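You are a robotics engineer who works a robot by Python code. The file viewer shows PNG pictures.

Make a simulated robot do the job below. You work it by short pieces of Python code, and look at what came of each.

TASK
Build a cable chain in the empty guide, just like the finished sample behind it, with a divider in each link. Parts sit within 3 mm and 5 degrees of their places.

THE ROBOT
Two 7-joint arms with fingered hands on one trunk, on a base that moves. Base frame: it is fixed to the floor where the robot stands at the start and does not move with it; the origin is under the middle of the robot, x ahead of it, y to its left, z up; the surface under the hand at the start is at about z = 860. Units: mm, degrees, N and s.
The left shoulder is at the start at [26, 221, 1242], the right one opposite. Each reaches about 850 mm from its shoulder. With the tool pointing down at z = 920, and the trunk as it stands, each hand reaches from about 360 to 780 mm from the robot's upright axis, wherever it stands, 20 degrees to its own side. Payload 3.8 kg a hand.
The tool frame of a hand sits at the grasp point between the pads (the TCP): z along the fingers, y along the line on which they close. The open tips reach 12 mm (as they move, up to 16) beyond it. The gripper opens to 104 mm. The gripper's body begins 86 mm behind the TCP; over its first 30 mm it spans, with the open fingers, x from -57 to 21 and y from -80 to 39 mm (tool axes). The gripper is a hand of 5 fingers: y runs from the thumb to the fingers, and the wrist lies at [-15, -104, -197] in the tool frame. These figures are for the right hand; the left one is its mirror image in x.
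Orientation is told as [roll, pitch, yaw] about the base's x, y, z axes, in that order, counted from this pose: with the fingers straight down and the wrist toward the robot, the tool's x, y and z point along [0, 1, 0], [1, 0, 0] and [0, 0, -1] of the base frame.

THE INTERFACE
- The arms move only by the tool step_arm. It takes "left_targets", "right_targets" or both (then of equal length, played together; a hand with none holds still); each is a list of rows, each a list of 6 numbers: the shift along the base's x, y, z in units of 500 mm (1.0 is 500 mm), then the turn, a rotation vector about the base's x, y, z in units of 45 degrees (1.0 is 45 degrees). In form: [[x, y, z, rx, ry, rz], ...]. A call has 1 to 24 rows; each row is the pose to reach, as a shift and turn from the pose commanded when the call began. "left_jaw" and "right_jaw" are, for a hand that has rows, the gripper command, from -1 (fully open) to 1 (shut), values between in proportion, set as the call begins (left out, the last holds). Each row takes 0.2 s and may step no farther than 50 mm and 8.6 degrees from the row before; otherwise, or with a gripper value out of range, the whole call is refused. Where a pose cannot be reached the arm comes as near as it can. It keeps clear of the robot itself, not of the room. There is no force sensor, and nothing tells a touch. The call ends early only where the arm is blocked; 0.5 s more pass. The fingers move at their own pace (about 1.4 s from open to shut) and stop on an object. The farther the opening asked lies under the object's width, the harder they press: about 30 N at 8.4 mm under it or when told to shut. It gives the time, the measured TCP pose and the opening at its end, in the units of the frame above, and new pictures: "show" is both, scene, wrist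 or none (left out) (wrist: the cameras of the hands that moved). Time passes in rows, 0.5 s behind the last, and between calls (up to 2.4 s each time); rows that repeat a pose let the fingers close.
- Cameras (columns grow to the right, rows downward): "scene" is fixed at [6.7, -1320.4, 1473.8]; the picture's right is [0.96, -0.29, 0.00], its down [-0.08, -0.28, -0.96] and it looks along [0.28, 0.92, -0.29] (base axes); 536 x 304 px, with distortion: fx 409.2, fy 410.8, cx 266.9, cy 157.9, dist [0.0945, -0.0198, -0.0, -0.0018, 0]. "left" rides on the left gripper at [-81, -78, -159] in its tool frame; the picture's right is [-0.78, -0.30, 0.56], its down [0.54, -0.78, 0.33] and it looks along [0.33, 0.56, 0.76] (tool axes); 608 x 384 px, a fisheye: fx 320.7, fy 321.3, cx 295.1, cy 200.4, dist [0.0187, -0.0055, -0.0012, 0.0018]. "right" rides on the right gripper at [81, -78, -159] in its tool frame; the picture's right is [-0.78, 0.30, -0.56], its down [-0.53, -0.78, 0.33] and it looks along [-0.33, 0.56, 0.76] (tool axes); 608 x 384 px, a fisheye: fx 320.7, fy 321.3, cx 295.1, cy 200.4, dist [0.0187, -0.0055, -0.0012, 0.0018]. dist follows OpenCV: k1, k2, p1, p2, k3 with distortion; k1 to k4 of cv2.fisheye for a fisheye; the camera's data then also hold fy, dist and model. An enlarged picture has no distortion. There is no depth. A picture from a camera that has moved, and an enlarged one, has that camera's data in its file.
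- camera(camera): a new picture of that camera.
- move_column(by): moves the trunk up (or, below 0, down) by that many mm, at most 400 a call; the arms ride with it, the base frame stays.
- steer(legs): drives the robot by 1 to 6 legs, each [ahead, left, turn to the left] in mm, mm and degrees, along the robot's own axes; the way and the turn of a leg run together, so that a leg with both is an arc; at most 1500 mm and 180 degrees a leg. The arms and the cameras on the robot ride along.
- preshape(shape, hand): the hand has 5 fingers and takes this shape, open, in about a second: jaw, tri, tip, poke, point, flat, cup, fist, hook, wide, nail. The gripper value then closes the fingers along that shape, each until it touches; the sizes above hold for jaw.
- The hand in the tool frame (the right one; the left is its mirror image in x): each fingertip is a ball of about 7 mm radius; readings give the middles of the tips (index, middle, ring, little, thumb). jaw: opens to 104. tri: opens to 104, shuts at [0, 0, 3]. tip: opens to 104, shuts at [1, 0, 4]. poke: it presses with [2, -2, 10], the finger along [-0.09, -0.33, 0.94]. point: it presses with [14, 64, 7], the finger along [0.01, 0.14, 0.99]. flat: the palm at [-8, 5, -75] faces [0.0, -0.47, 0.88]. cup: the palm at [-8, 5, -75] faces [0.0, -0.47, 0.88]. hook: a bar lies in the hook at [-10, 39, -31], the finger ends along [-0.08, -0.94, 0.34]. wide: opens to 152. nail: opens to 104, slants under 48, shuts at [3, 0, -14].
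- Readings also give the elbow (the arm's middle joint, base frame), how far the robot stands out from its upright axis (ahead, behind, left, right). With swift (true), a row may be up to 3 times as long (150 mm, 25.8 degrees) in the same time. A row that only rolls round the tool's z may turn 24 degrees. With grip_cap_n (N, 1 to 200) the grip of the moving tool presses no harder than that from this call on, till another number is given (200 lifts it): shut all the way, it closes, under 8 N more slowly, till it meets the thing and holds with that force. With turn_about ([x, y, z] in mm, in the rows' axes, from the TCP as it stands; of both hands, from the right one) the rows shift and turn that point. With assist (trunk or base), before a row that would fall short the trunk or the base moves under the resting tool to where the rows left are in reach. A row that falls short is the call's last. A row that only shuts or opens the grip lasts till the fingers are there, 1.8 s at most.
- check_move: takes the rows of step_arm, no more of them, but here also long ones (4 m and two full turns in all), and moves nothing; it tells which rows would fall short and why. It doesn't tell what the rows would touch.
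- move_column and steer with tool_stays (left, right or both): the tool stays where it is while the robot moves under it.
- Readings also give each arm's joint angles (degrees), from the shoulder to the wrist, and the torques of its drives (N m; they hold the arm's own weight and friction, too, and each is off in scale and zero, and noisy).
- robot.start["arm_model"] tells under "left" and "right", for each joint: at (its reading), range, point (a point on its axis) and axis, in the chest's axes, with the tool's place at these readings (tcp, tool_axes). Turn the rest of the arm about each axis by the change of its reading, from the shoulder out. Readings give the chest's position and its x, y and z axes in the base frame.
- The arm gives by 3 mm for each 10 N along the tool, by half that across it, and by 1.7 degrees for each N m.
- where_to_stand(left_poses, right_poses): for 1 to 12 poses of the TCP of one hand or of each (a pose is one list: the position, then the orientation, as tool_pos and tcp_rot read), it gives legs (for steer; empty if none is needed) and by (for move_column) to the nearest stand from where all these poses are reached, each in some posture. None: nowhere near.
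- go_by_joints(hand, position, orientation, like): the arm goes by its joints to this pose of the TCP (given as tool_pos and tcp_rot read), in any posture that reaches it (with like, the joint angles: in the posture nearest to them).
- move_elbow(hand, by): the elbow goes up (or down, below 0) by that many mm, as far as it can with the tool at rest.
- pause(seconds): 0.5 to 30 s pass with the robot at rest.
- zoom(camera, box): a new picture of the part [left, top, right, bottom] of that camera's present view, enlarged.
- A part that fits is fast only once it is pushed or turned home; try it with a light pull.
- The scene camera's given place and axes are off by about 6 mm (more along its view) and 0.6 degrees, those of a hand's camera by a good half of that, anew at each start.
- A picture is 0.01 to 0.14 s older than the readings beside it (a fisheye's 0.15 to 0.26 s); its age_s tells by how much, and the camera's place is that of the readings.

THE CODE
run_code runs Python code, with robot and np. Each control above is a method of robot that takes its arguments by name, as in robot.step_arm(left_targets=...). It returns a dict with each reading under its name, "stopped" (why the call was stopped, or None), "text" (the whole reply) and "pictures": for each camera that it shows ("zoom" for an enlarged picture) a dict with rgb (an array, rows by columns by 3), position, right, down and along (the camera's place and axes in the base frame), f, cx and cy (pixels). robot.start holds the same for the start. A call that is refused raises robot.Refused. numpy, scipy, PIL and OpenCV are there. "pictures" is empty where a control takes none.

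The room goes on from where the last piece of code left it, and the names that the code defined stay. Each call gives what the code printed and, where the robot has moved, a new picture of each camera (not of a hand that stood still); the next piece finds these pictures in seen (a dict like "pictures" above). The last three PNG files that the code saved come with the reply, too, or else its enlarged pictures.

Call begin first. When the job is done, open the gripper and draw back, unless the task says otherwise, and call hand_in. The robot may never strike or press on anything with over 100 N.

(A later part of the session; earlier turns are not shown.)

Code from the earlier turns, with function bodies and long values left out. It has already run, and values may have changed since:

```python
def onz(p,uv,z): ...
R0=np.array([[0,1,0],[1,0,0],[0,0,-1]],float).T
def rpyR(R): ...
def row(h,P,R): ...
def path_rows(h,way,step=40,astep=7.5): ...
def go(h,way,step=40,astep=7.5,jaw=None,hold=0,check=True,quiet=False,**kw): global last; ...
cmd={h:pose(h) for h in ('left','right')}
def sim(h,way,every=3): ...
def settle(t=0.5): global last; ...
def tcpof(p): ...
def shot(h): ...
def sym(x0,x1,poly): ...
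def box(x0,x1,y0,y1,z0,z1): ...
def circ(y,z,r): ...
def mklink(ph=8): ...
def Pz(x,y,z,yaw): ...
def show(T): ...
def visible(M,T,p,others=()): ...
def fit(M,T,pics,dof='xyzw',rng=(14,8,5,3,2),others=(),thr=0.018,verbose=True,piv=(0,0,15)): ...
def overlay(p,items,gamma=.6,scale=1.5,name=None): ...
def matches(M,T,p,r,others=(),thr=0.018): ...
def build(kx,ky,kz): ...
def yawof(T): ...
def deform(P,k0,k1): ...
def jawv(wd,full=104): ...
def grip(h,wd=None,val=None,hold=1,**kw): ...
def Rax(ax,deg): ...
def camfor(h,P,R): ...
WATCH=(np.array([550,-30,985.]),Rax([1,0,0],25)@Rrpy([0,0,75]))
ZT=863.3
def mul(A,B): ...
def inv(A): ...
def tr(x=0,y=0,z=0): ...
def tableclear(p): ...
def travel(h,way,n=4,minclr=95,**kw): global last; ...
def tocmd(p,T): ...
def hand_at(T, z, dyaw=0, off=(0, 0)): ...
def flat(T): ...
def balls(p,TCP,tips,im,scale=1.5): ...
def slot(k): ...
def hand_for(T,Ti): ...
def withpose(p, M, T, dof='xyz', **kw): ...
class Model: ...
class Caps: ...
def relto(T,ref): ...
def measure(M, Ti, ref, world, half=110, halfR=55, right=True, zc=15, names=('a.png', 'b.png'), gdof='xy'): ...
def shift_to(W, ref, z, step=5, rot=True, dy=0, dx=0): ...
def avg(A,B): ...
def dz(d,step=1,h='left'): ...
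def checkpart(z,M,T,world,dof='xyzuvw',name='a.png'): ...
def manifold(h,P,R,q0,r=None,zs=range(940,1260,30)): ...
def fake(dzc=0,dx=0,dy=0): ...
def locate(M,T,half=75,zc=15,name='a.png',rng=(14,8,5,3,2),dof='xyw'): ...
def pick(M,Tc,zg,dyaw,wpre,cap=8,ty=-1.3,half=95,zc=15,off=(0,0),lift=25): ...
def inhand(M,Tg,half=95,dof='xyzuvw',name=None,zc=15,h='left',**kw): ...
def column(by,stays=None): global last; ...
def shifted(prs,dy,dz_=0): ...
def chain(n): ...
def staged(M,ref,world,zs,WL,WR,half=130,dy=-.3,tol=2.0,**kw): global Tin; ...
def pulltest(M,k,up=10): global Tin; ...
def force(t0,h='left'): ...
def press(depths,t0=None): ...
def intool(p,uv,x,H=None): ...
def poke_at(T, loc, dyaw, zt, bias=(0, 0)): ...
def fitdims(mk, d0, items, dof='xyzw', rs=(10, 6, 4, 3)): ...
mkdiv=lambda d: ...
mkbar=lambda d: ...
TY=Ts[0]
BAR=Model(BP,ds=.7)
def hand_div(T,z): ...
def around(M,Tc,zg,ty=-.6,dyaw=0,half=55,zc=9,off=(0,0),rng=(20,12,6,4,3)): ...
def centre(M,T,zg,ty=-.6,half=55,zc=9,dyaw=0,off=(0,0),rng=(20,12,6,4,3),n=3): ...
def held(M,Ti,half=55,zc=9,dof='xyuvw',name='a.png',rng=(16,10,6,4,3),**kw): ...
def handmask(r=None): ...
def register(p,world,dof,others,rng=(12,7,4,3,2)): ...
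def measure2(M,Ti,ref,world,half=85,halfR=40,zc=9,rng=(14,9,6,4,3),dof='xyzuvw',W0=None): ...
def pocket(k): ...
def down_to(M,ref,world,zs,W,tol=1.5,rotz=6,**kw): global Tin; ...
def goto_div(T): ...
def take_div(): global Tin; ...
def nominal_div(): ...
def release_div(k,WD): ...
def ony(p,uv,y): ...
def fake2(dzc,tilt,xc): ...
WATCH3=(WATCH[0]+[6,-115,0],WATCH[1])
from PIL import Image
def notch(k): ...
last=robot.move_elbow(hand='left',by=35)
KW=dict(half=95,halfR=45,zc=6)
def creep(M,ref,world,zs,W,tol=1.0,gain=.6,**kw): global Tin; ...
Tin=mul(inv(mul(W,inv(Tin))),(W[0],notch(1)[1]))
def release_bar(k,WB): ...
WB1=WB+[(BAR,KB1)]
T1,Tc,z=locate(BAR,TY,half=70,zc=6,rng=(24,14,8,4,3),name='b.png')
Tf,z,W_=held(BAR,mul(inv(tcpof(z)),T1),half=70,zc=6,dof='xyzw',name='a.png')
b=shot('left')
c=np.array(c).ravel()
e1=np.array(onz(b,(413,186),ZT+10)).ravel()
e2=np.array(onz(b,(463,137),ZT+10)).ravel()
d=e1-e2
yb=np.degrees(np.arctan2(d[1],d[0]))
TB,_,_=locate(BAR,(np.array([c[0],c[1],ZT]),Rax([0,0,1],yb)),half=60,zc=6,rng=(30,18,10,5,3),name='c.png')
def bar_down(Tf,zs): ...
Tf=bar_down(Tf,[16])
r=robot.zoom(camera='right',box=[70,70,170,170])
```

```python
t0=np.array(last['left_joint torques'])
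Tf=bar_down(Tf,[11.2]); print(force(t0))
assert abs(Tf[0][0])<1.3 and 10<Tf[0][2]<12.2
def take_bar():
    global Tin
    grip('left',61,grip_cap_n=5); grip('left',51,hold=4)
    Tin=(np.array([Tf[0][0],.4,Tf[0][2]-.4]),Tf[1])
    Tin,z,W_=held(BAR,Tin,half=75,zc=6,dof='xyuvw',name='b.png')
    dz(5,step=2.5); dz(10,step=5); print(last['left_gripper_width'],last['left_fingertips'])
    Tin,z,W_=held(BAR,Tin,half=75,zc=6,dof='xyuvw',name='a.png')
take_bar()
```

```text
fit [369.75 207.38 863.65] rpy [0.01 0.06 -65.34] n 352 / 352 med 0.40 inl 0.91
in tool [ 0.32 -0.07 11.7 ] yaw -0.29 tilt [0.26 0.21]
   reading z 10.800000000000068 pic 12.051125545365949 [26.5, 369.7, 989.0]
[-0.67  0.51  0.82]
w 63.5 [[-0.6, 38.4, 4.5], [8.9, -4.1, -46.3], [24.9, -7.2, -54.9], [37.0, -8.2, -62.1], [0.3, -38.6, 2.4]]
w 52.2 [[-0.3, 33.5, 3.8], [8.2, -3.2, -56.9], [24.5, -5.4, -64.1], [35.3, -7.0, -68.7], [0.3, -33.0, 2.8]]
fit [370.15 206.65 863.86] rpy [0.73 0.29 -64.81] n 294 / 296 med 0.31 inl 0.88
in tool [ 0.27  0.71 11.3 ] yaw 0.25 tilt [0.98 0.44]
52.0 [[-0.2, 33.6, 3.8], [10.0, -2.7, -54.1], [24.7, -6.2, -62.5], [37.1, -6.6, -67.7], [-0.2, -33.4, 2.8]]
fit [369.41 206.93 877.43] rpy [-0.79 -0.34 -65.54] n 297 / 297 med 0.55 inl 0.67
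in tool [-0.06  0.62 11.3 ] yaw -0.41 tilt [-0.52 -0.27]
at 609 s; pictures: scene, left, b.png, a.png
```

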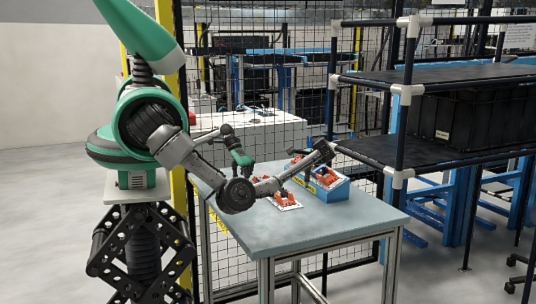

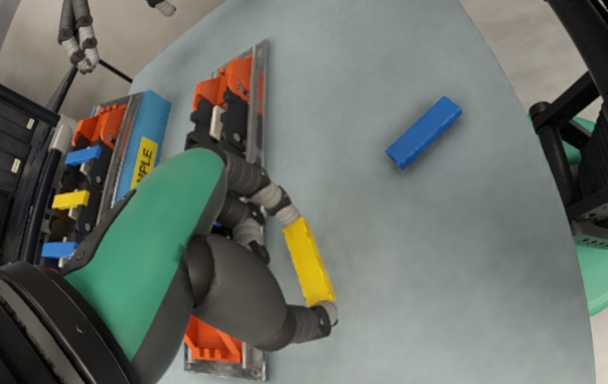

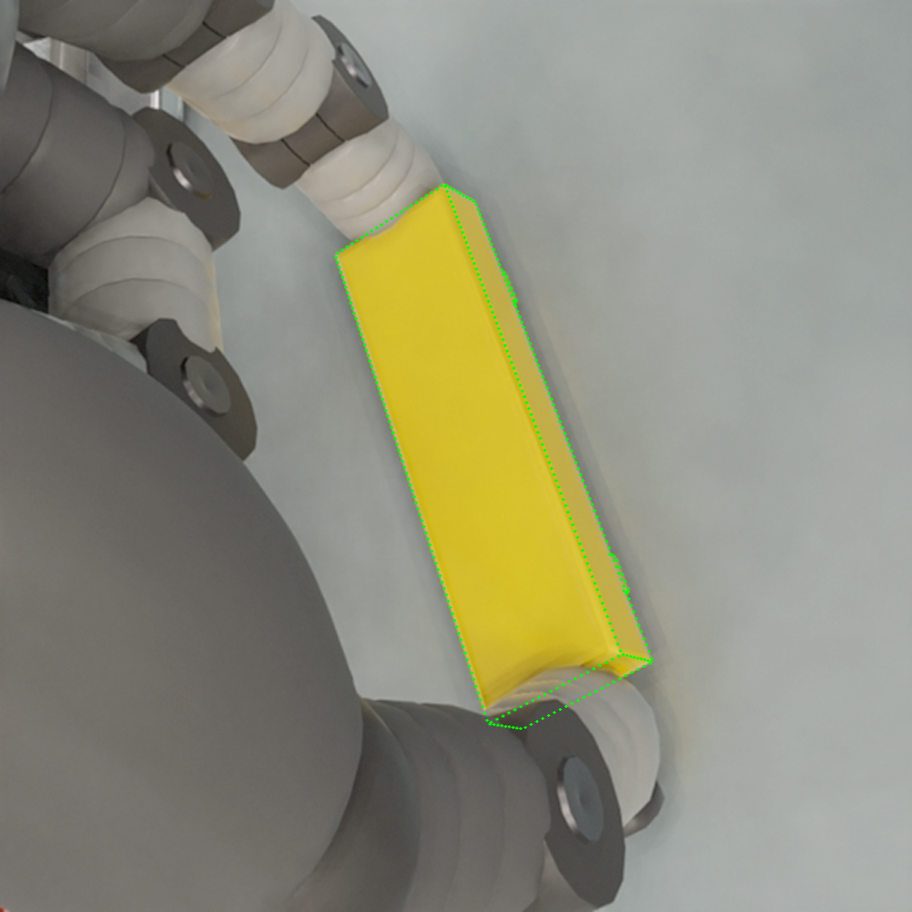

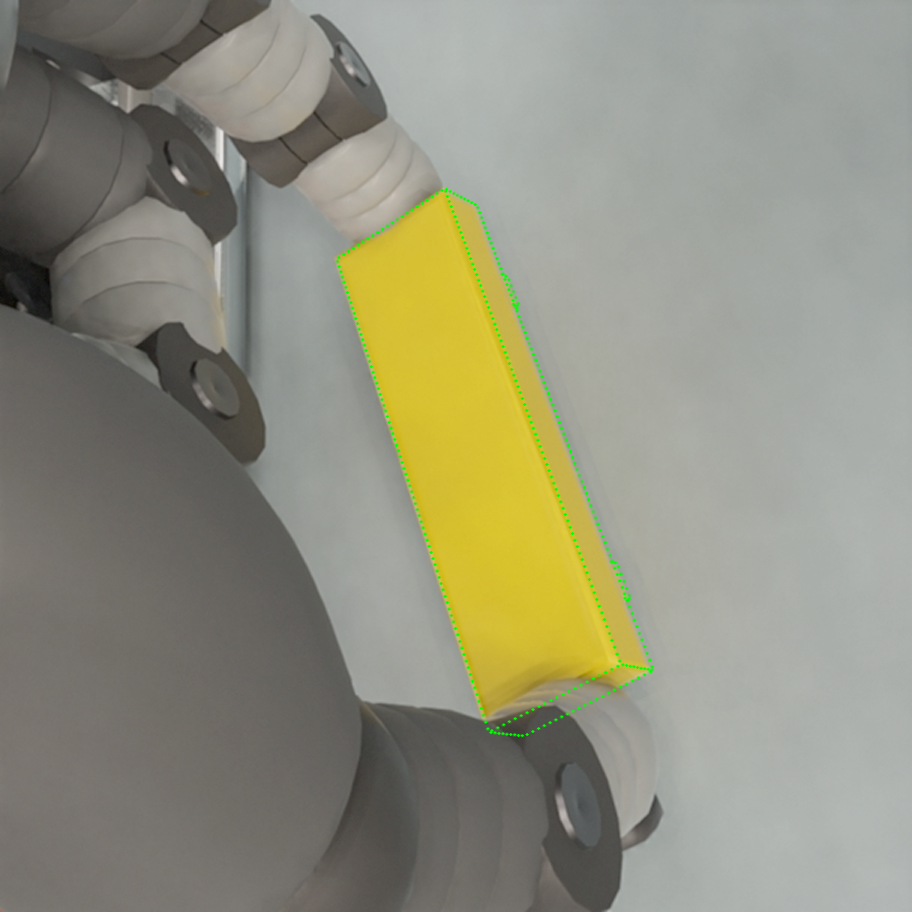

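```python
Tin=(np.array([-.3,.3,10.3]),R0.T@Rax([0,0,1],-.3))
go('right',[(WATCH[0]+[3,-55,0],WATCH[1])]); settle()
P0,R_=cmd['left']
H=hand_for(mul(notch(2),tr(0,0,30)),Tin); print(H[0],rpyR(H[1]))
travel('left',[(np.array([P0[0],P0[1],940]),R_),(np.array([440,165,942.]),[0,0,-20]),(H[0]+[0,0,8],H[1]),H],n=3,minclr=110,step=25)
print(last['left_gripper_width'])
if last['left_elbow'][2]<1010: last=robot.move_elbow(hand='left',by=1030-last['left_elbow'][2]); settle(); print(last['left_elbow'])
Tin,W=measure2(BAR,Tin,notch(2),WB1,**KW)
```

```text
right t=609.8 pos [553.8, -85.5, 985.4] rot [6.8, -24.1, 73.4] w 103.6 q [43.5, 22.4, -21.3, 74.5, 87.0, -78.4, -56.3] stopped None
   err [ 0.8 -0.5  0.4] [-0.01 -0.07 -0.16]
[474.88 124.85 929.3 ] [0.   0.   7.16]
left t=616.3 pos [474.6, 123.0, 930.8] rot [-0.1, 0.2, 7.3] w 52.0 q [17.2, 13.0, -23.9, 117.3, -1.8, -93.4, 32.8] stopped None
   err [-0.28 -1.85  1.5 ] [-0.12  0.19  0.14] elbow [119.5, 273.7, 971.9] clr 246 119
52.0
[163.1, 364.6, 1027.6]
fit [475.98 123.79 920.87] rpy [1.21 0.77 7.37] n 627 / 633 med 0.23 inl 0.91
OFF [ 0.66 -0.88 31.87] [1.2  0.77 0.5 ]  in tool [-0.27 -0.05 10.68]
at 618 s; pictures: scene, right, left, a.png, b.png
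```

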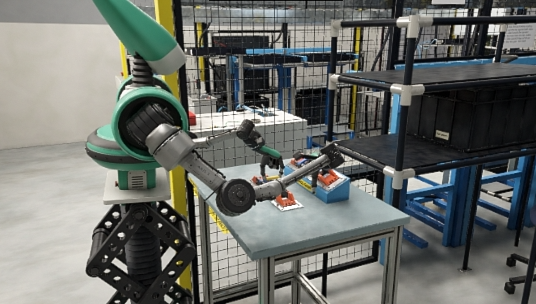

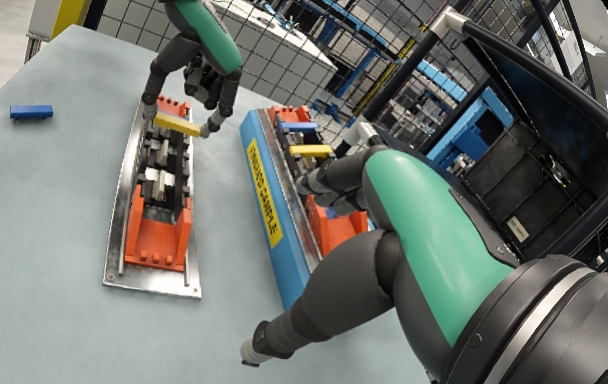

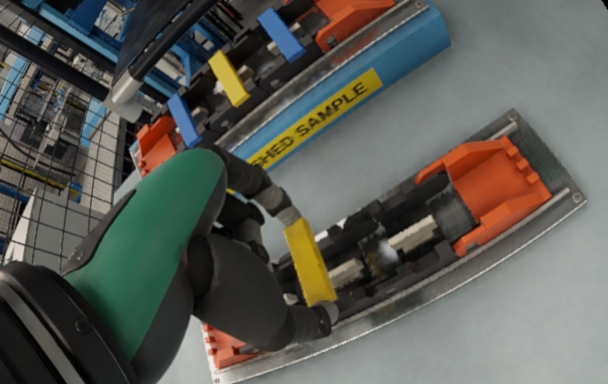

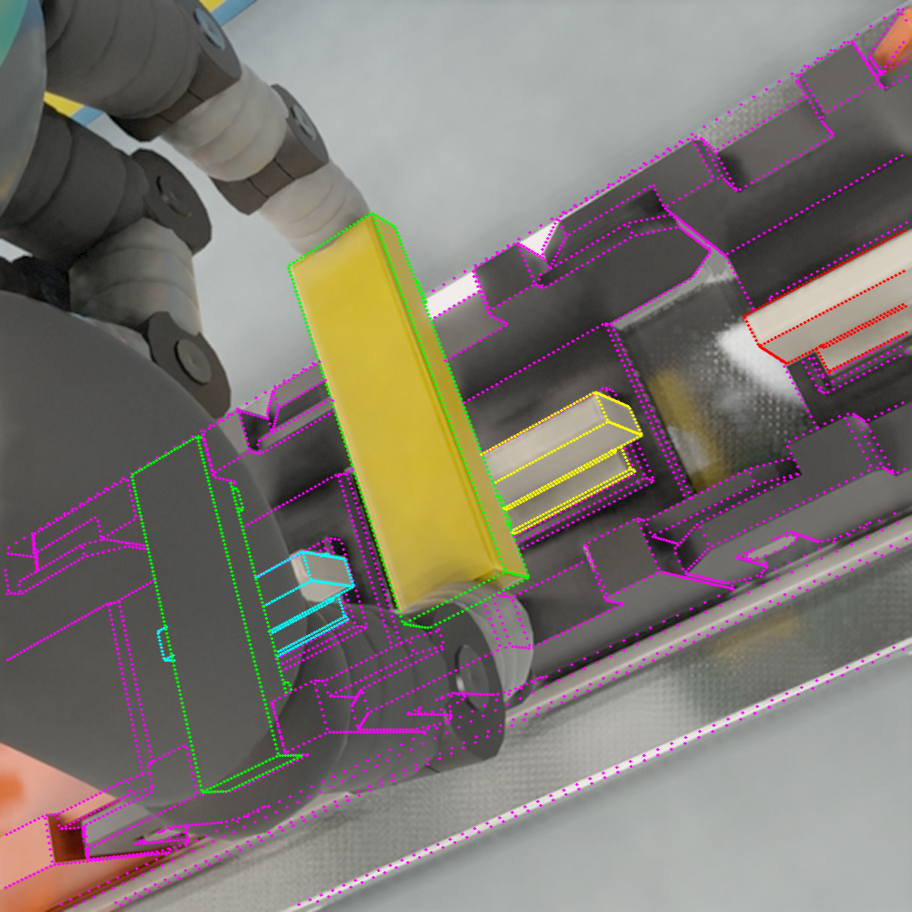

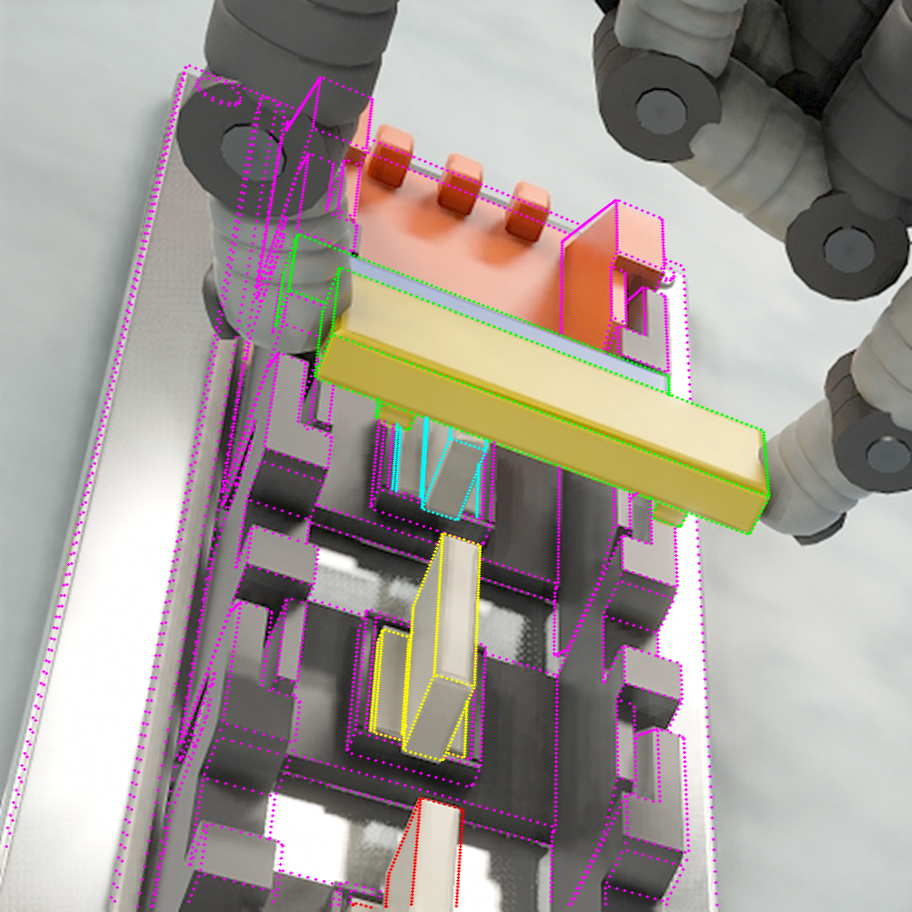

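```python
W=down_to(BAR,notch(2),WB1,[17],W,tol=2,**KW)
W=creep(BAR,notch(2),WB1,[12.5,9.5],W,tol=1.5,gain=.6,**KW)
```

```text
w 52.0 elbow [161.4, 370.6, 1023.8]
fit [474.21 124.28 904.33] rpy [-1.78 -0.17 6.70] n 619 / 625 med 0.55 inl 0.90
OFF [-1.04 -0.19 15.33] [-1.79 -0.16 -0.16]  in tool [-0.04  0.51 11.79]
fit [474.64 124.09 902.50] rpy [-0.32 -0.06 6.83] n 625 / 637 med 0.36 inl 0.91
OFF [-0.63 -0.43 13.5 ] [-0.32 -0.06 -0.03]  in tool [-0.6  -0.1  10.08]
   w 52.0 [0.6, 33.3, 3.2] [0.3, -33.1, 3.4]
fit [475.51 125.27 898.01] rpy [-0.40 0.02 6.82] n 624 / 624 med 0.22 inl 0.91
OFF [0.37 0.64 9.01] [-0.4   0.02 -0.04]  in tool [-0.07  0.3  11.31]
   w 52.0 [0.6, 33.3, 3.2] [0.3, -33.1, 3.4]
at 623 s; pictures: scene, left, a.png, b.png
```

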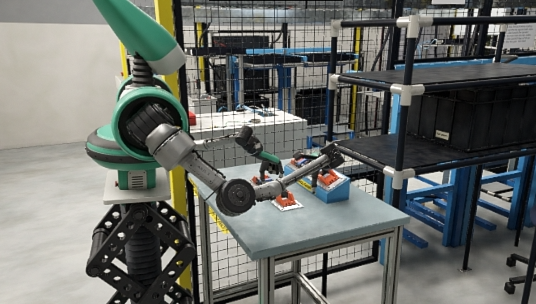

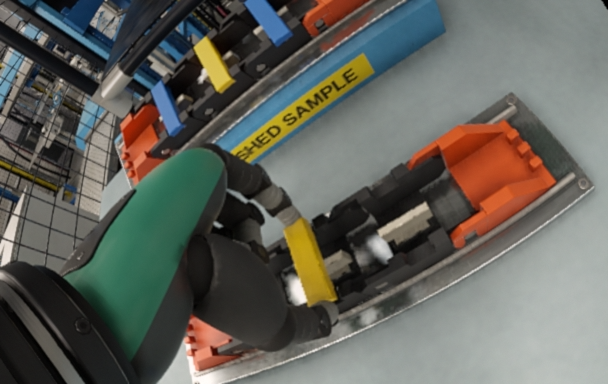

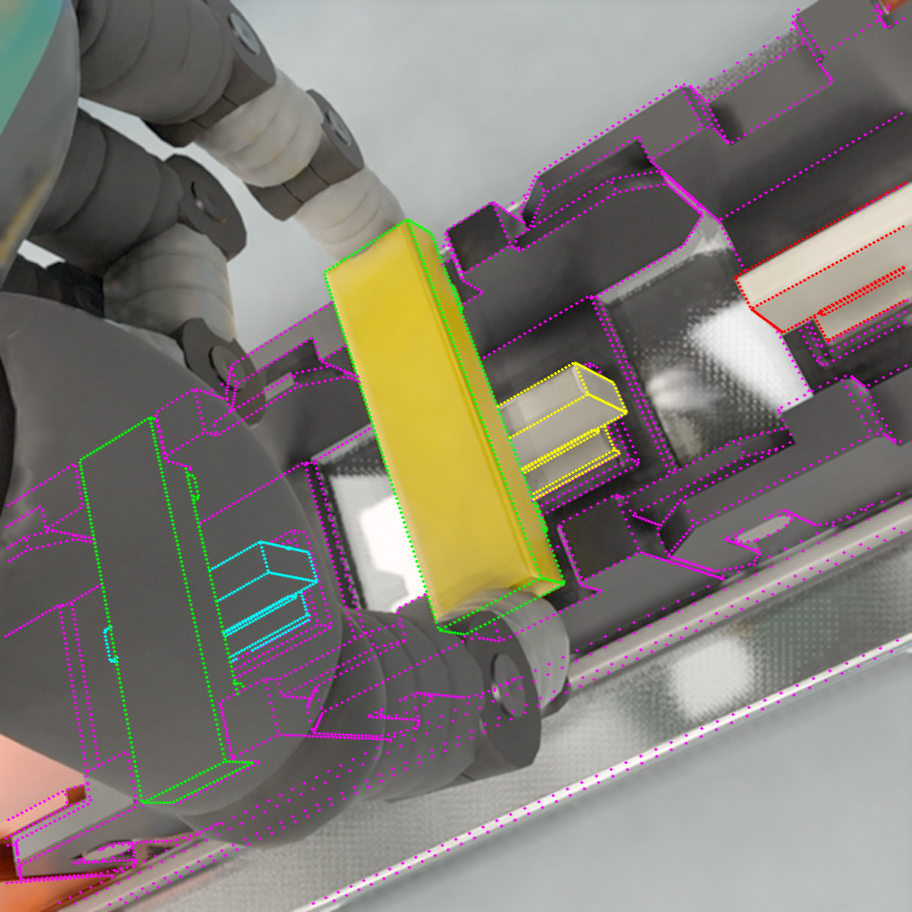

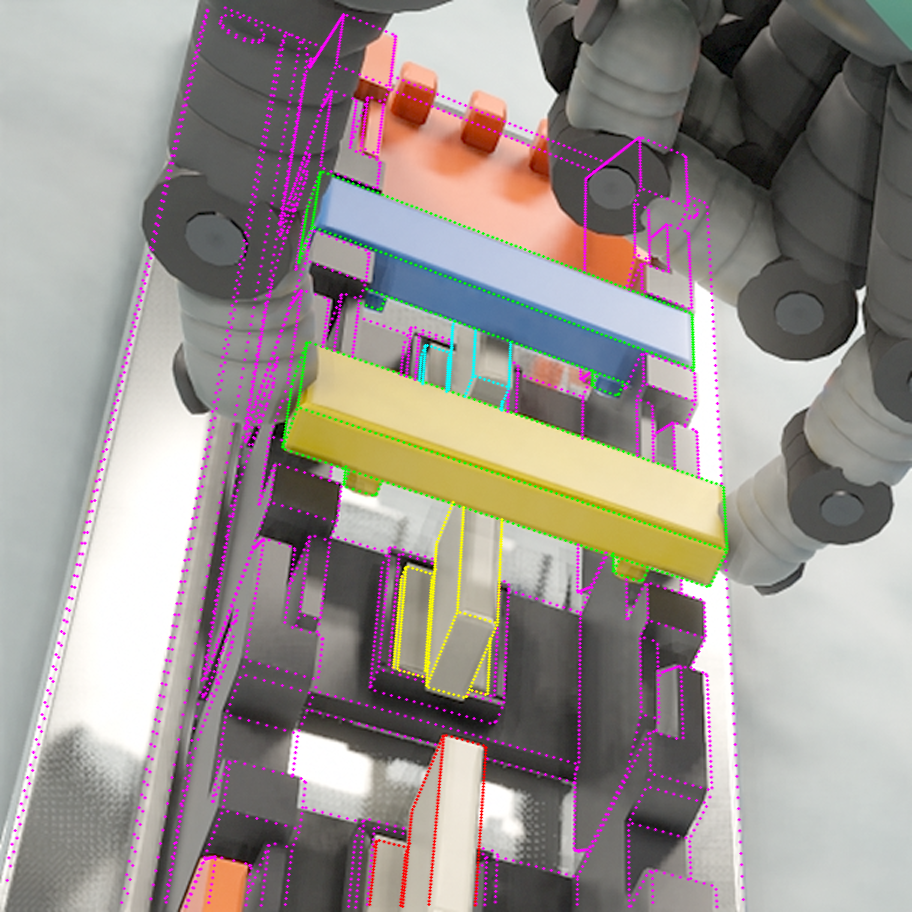

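```python
t0=np.array(last['left_joint torques'])
W=creep(BAR,notch(2),WB1,[6.8,4.5],W,tol=1.0,gain=.6,**KW); print(force(t0))
```

```text
fit [475.75 124.37 895.72] rpy [-0.36 0.09 6.91] n 586 / 587 med 0.27 inl 0.93
OFF [ 0.5  -0.28  6.72] [-0.36  0.09  0.05]  in tool [-0.23  0.18 10.99]
   w 52.0 [0.6, 33.3, 3.2] [0.3, -33.1, 3.4]
fit [475.07 124.68 893.69] rpy [-0.30 -0.04 6.71] n 557 / 557 med 0.26 inl 0.92
OFF [-0.14  0.11  4.69] [-0.3  -0.04 -0.15]  in tool [-0.21  0.21 11.03]
   w 52.0 [0.6, 33.3, 3.2] [0.3, -33.1, 3.4]
[-0.07  0.62 -0.05]
at 626 s; pictures: scene, left, a.png, b.png
```

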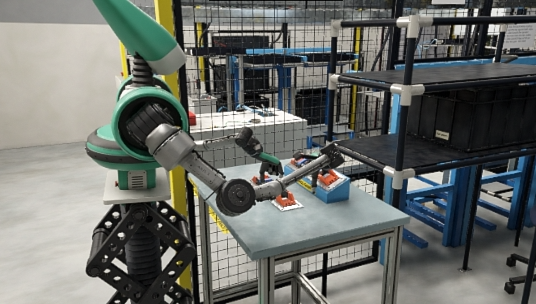

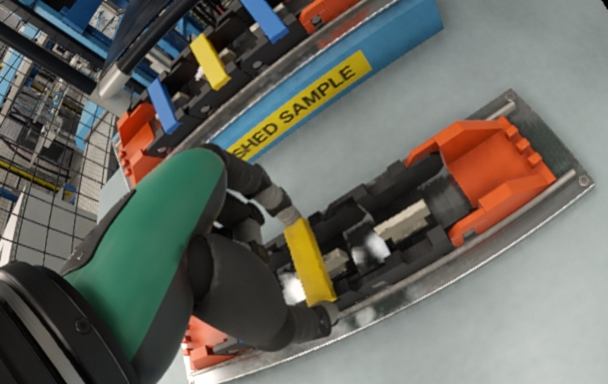

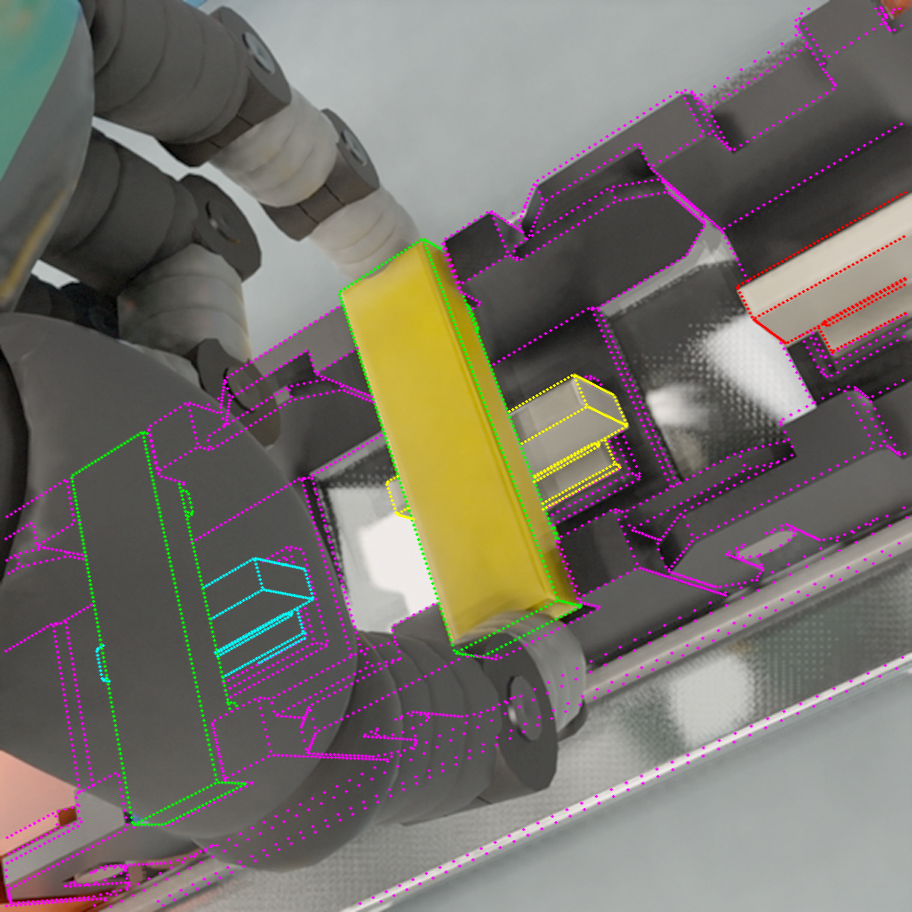

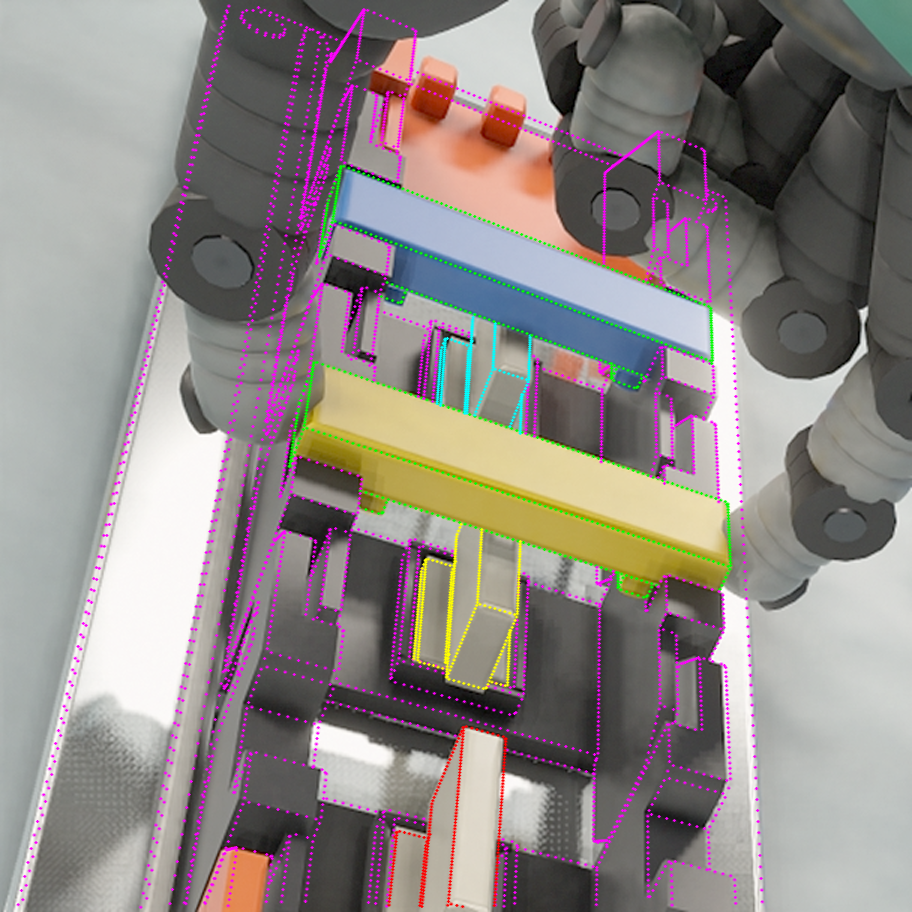

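```python
W=creep(BAR,notch(2),WB1,[2.3,0.2],W,tol=1.0,gain=.4,**KW); print(force(t0))
```

```text
fit [475.29 124.42 891.27] rpy [-0.37 0.07 6.75] n 551 / 554 med 0.30 inl 0.93
OFF [ 0.05 -0.18  2.27] [-0.37  0.07 -0.11]  in tool [-0.49 -0.07 10.4 ]
   w 52.0 [0.6, 33.3, 3.2] [0.3, -33.1, 3.4]
fit [475.36 124.72 889.62] rpy [0.20 0.39 6.79] n 537 / 537 med 0.36 inl 0.88
OFF [0.15 0.11 0.62] [ 0.2   0.39 -0.07]  in tool [-0.    0.29 10.97]
   w 51.8 [0.6, 33.3, 3.2] [0.3, -33.1, 3.4]
[-0.13  0.5   1.37]
at 628 s; pictures: scene, left, a.png, b.png
```

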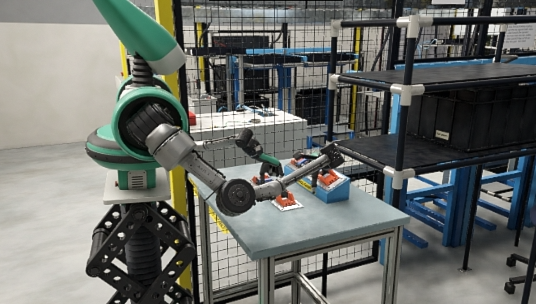

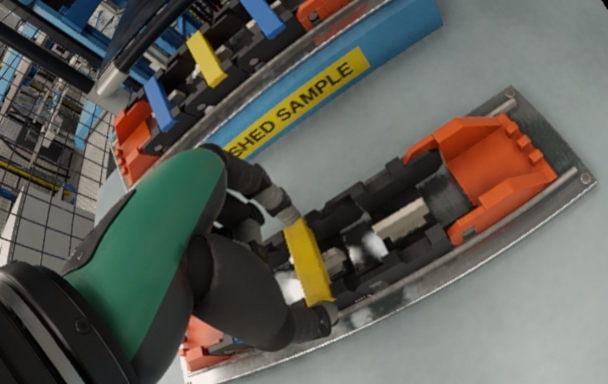

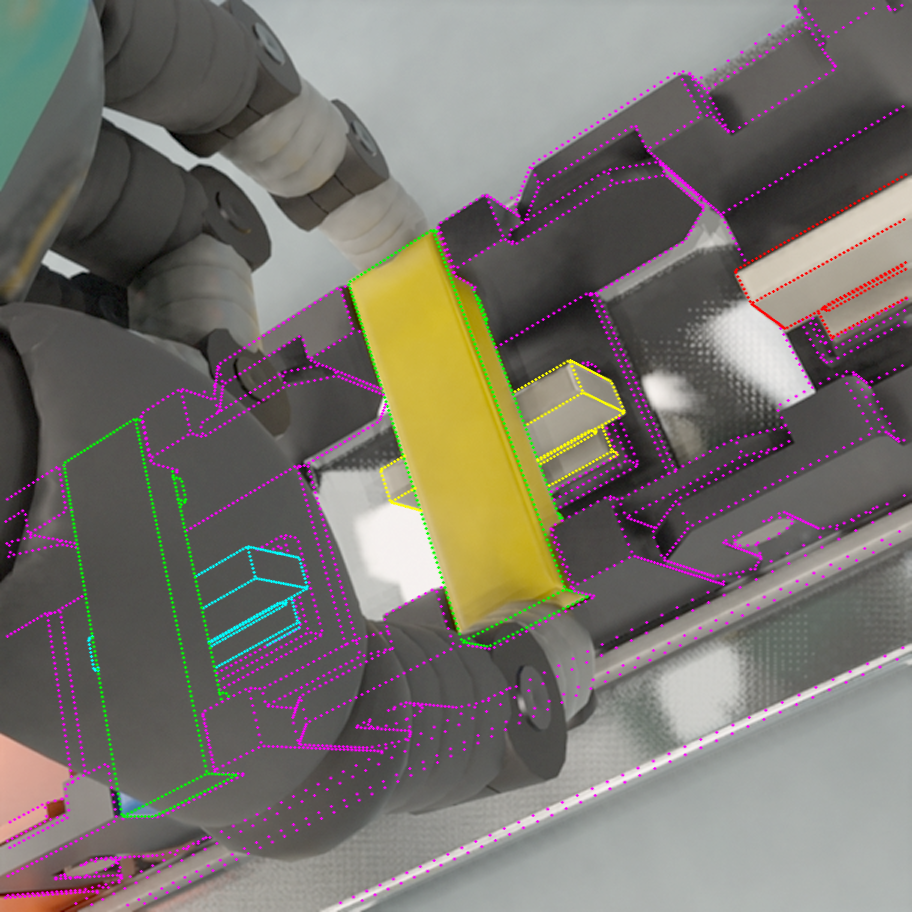

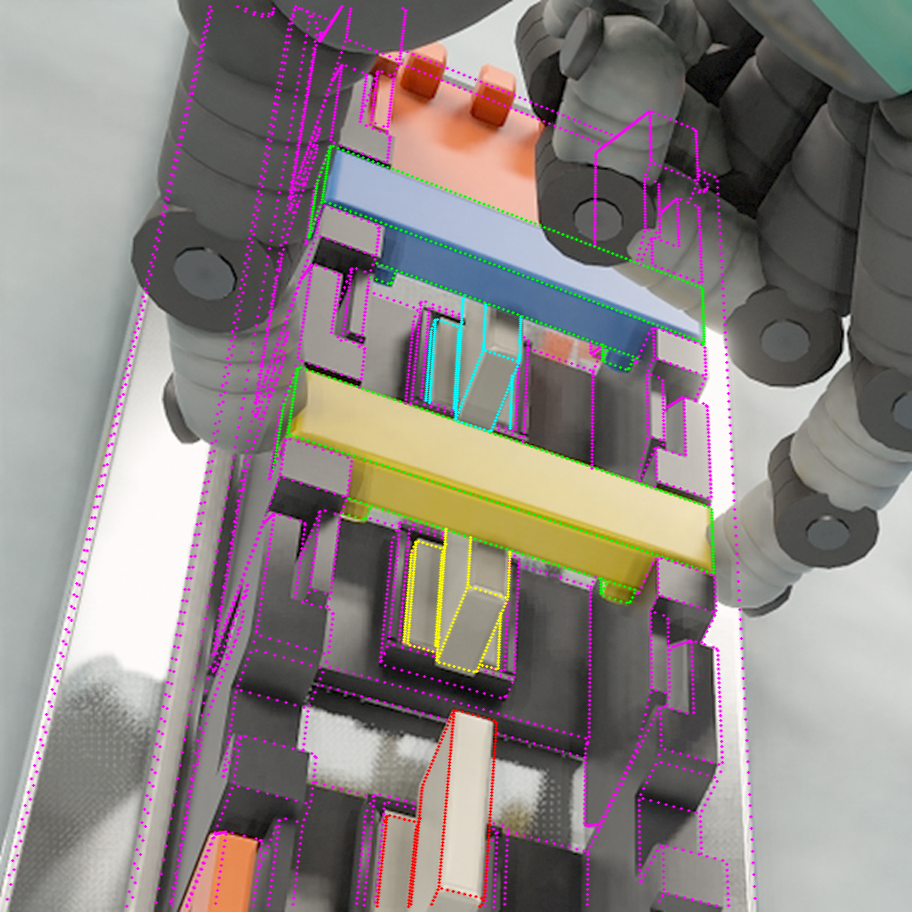

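```python
KB2=release_bar(2,WB1); WB2=WB1+[(BAR,KB2)]
q0=np.array(last['left_joint angles'],float)
for up in (0,70,130):
    r_=dict(last); r_['chest position']=list(np.array(last['chest position'])+[0,0,up])
    for nm,H in (('B60',hand_at(TB,60)),('B11',hand_at(TB,11))):
        print(up,nm); manifold('left',H[0],H[1],q0,r=r_,zs=range(975+up,1120+up,35))
```

```text
w 63.7 [[0.5, 38.1, 4.1], [9.0, -3.6, -47.0], [24.7, -7.7, -54.8], [36.7, -8.4, -62.3], [0.6, -38.7, 3.4]]
w 69.8 [[0.4, 39.7, 4.5], [9.0, -3.6, -47.0], [24.7, -7.7, -54.8], [36.7, -8.4, -62.3], [-0.6, -42.1, 3.7]]
w 74.6 [[0.5, 43.2, 3.9], [9.0, -3.6, -47.0], [24.7, -7.7, -54.8], [36.7, -8.4, -62.3], [0.7, -43.9, 2.6]]
fit [475.38 124.97 889.60] rpy [1.14 0.08 6.59] n 640 / 640 med 0.30 inl 0.96
OFF [0.21 0.36 0.6 ] [ 1.14  0.08 -0.27]  in tool [ 0.46  0.9  56.19]
0 B60
0 B11
   ze 975 q [   1.   30.  -48.  137.  -21. -111.   81.] elb [ 35. 345. 975.] clr 185 185
   ze 1010 q [  18.   39.  -63.  137.   -6. -114.   97.] elb [ 102.  386. 1010.] clr 134 149
   ze 1045 q [  34.   44.  -76.  137.    5. -115.  109.] elb [ 149.  402. 1045.] clr 118 157
   ze 1080 q [  48.   45.  -89.  137.   14. -113.  120.] elb [ 186.  407. 1080.] clr 114 185
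   ze 1115 q [  61.   44. -101.  137.   22. -110.  128.] elb [ 218.  404. 1115.] clr 124 220
70 B60
   ze 1045 q [  -1.   30.  -48.  135.  -22. -107.   82.] elb [  25.  346. 1045.] clr 188 232
   ze 1080 q [  17.   40.  -64.  135.   -7. -111.   99.] elb [  97.  388. 1080.] clr 132 210
   ze 1115 q [  34.   44.  -79.  135.    4. -111.  111.] elb [ 147.  403. 1115.] clr 117 225
   ze 1150 q [  49.   45.  -93.  135.   13. -110.  122.] elb [ 188.  405. 1150.] clr 115 255
   ze 1185 q [  62.   43. -105.  135.   21. -107.  131.] elb [ 221.  400. 1185.] clr 128 290
70 B11
   ze 1045 q [ -5.  29. -48. 128. -24. -98.  85.] elb [  10.  345. 1045.] clr 195 243
   ze 1080 q [  17.   40.  -69.  128.   -9. -104.  104.] elb [  94.  389. 1080.] clr 131 211
   ze 1115 q [  35.   44.  -86.  128.    2. -105.  116.] elb [ 151.  400. 1115.] clr 120 224
   ze 1150 q [  51.   43. -101.  128.   11. -103.  127.] elb [ 196.  398. 1150.] clr 124 255
   ze 1185 q [  65.   39. -115.  128.   20. -101.  137.] elb [ 234.  385. 1185.] clr 147 290
130 B60
   ze 1105 q [ -5.  29. -48. 126. -24. -97.  86.] elb [   8.  345. 1105.] clr 196 285
   ze 1140 q [  17.   40.  -70.  126.   -9. -102.  105.] elb [  94.  389. 1140.] clr 131 265
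   ze 1175 q [  36.   43.  -88.  126.    2. -103.  118.] elb [ 153.  399. 1175.] clr 121 283
   ze 1210 q [  52.   42. -104.  126.   11. -102.  129.] elb [ 199.  395. 1210.] clr 128 315
   ze 1245 q [  66.   38. -117.  126.   20.  -99.  139.] elb [ 237.  380. 1245.] clr 153 350
130 B11
   ze 1105 q [ -4.  30. -51. 117. -25. -90.  92.] elb [  11.  345. 1105.] clr 194 283
   ze 1140 q [ 20.  40. -76. 117.  -9. -96. 111.] elb [ 104.  385. 1140.] clr 135 262
   ze 1175 q [ 40.  41. -96. 117.   3. -97. 124.] elb [ 166.  388. 1175.] clr 132 282
   ze 1210 q [  56.   37. -113.  117.   12.  -95.  136.] elb [ 216.  376. 1210.] clr 150 315
   ze 1245 q [  68.   31. -126.  117.   21.  -92.  146.] elb [ 256.  352. 1245.] clr 186 350
at 636 s; pictures: scene, left, a.png, b.png
```

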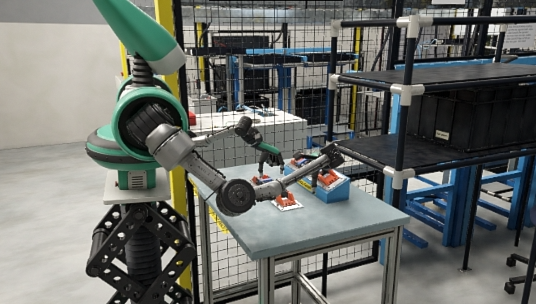

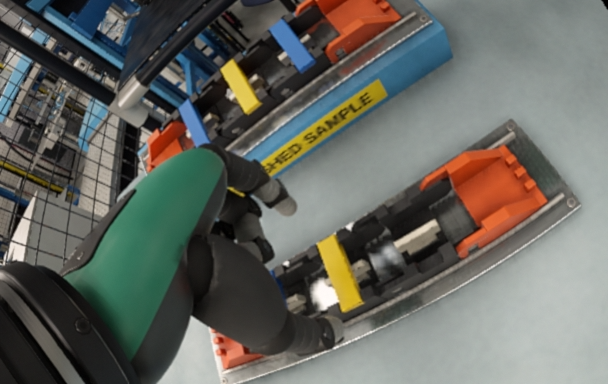

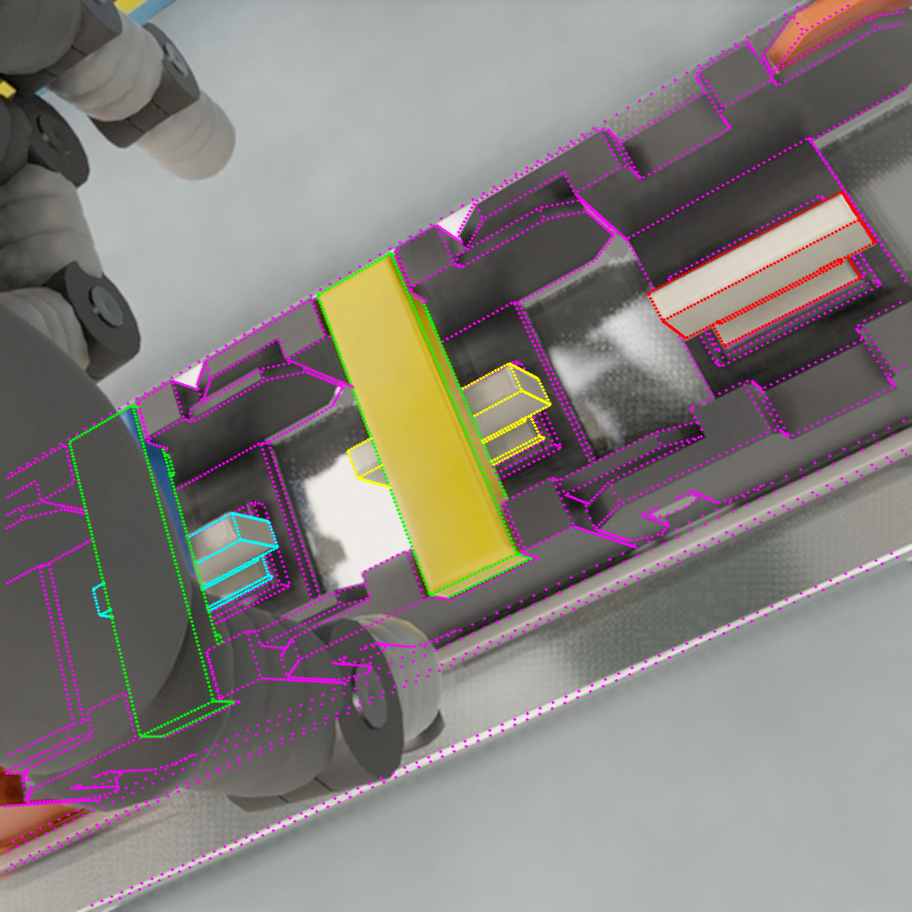

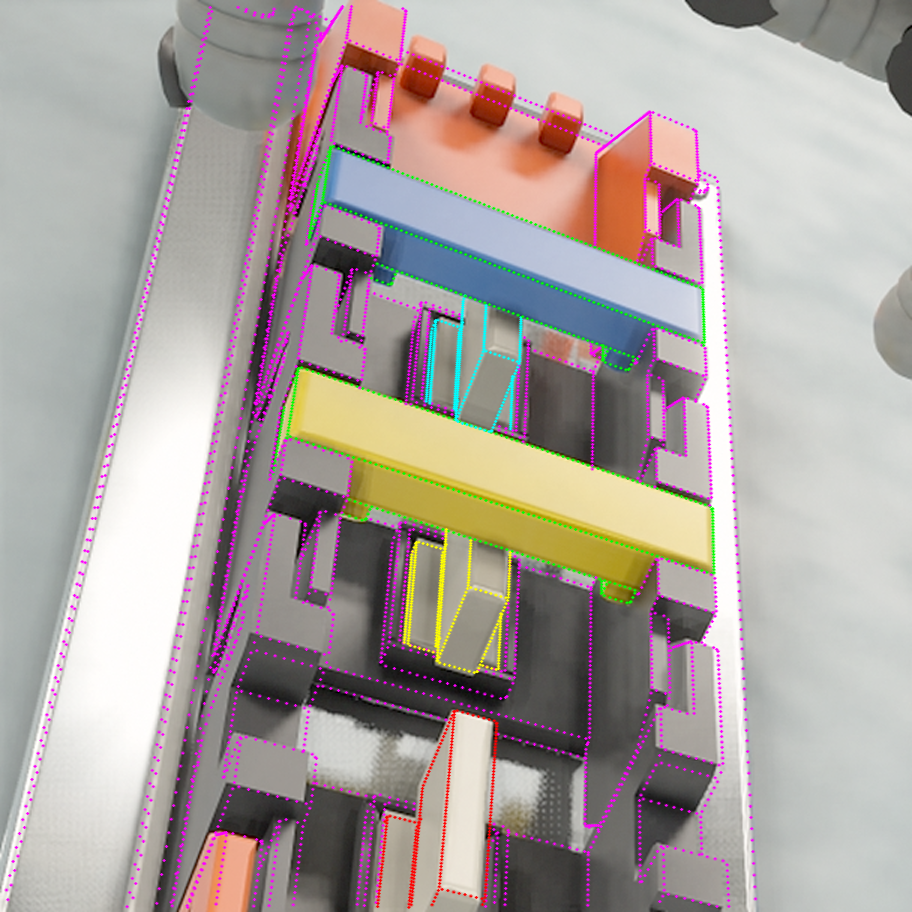

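```python
go('right',[WATCH3]); settle()
column(110)
way=[(np.array([380,126,975.]),[0,0,22]),hand_at(TB,65)]
sim('left',way,1)
rows=[row('left',P,R) for P,R in path_rows('left',way+[hand_at(TB,11)],40,7.5)]
print(robot.check_move(left_targets=rows)['text'])
```

```text
right t=637.3 pos [556.9, -144.8, 984.4] rot [6.8, -24.1, 73.4] w 103.6 q [44.0, 26.4, -17.8, 70.2, 90.4, -83.1, -61.5] stopped None
   err [ 0.9  0.2 -0.6] [-0.01 -0.07 -0.16]
column None
left moved [  0.8  -1.5 108.5] [137.2, 315.3, 1108.1] [-1.4, -0.7, 6.8] clr 205 224
right moved [  0.4  -1.2 110.9] [221.0, -318.8, 1171.2] [6.9, -24.0, 73.4] clr 840 283
[-30.1, -0.1, 1354.7] [1.0, 0.0, -0.0035] [-425.0, 32.0]
[ 451.  125. 1034.] [-1. -0. 11.] e0.0 q [ 17.  23. -32. 119.   3. -93.  47.] elb [ 114.  321. 1099.] clr 199 wr [ 343.  124. 1230.] clr 430
[ 427.  125. 1015.] [-1. -0. 14.] e0.0 q [ 13.  23. -33. 121.  -2. -93.  51.] elb [  93.  322. 1092.] clr 198 wr [ 320.  116. 1211.] clr 429
[404. 126. 995.] [-0. -0. 18.] e0.0 q [  8.  24. -35. 123.  -6. -94.  56.] elb [  72.  323. 1087.] clr 198 wr [ 299.  108. 1192.] clr 430
[380. 126. 975.] [ 0.  0. 22.] e0.0 q [  4.  24. -37. 124. -11. -94.  61.] elb [  52.  324. 1083.] clr 201 wr [ 277.  101. 1172.] clr 432
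[352. 126. 959.] [ 0.  0. 27.] e0.0 q [ -1.  24. -39. 126. -16. -95.  67.] elb [  29.  324. 1081.] clr 207 wr [ 251.   93. 1157.] clr 434
[323. 126. 944.] [ 0.  0. 31.] e0.0 q [ -5.  24. -41. 127. -22. -97.  73.] elb [   7.  323. 1080.] clr 216 wr [ 226.   85. 1141.] clr 438
[295. 126. 928.] [ 0.  0. 36.] e0.0 q [ -9.  24. -43. 127. -26. -97.  78.] elb [ -15.  322. 1081.] clr 226 wr [ 201.   78. 1126.] clr 443
every row is in reach
left fingertips at the last pose, as now bent (base frame): [[330.0, 152.0, 871.0], [286.0, 132.0, 922.0], [274.0, 143.0, 930.0], [266.0, 151.0, 937.0], [259.0, 101.0, 872.0]]
at 640 s; pictures: scene, right, left
```

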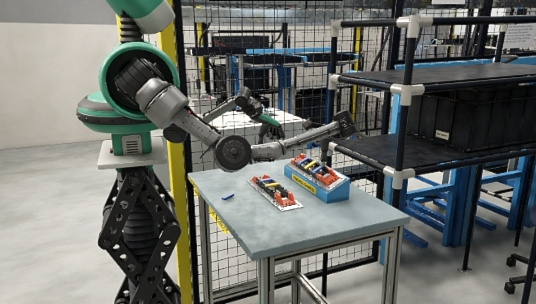

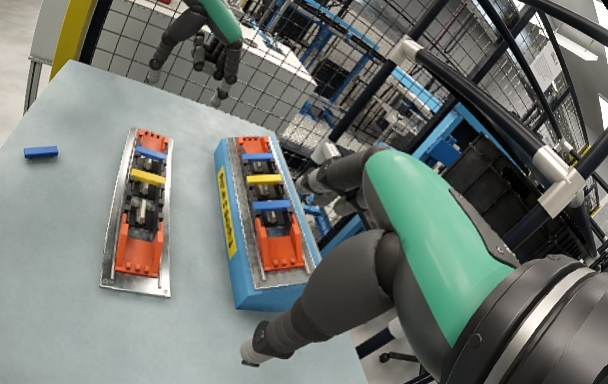

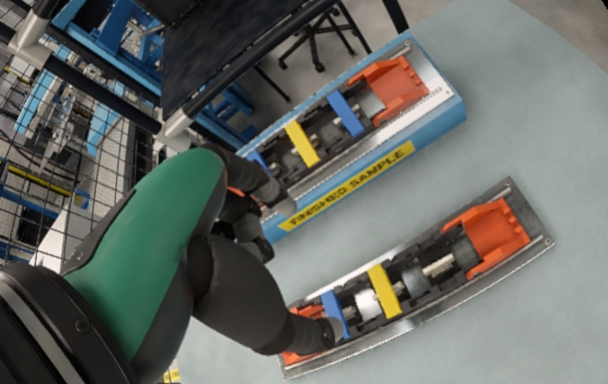

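```python
travel('left',way,n=3,minclr=110,step=30)
T1,Tc,z=locate(BAR,TB,half=70,zc=6,rng=(30,18,10,5,3),name='b.png')
Tf,z,W_=held(BAR,mul(inv(tcpof(z)),T1),half=70,zc=6,dof='xyzw',name='a.png')
```

```text
left t=643.9 pos [294.9, 127.4, 928.7] rot [0.0, 0.3, 35.5] w 74.6 q [-10.1, 23.9, -42.2, 127.3, -26.6, -97.3, 77.7] stopped None
   err [0.33 0.96 0.4 ] [-0.17  0.24 -0.14] elbow [-18.0, 322.3, 1083.2] clr 228 291
fit [294.23 126.41 863.30] rpy [0.00 0.00 35.48] n 348 / 348 med 0.21 inl 0.94
cmd frame [293.86 124.75 860.11] rpy [0.00 0.00 35.53]
fit [294.21 126.06 864.02] rpy [0.00 0.00 35.47] n 348 / 348 med 0.23 inl 0.95
in tool [-1.23 -1.79 67.48] yaw -0.12 tilt [-0.08 -0.24]
at 644 s; pictures: scene, left, b.png, a.png
```

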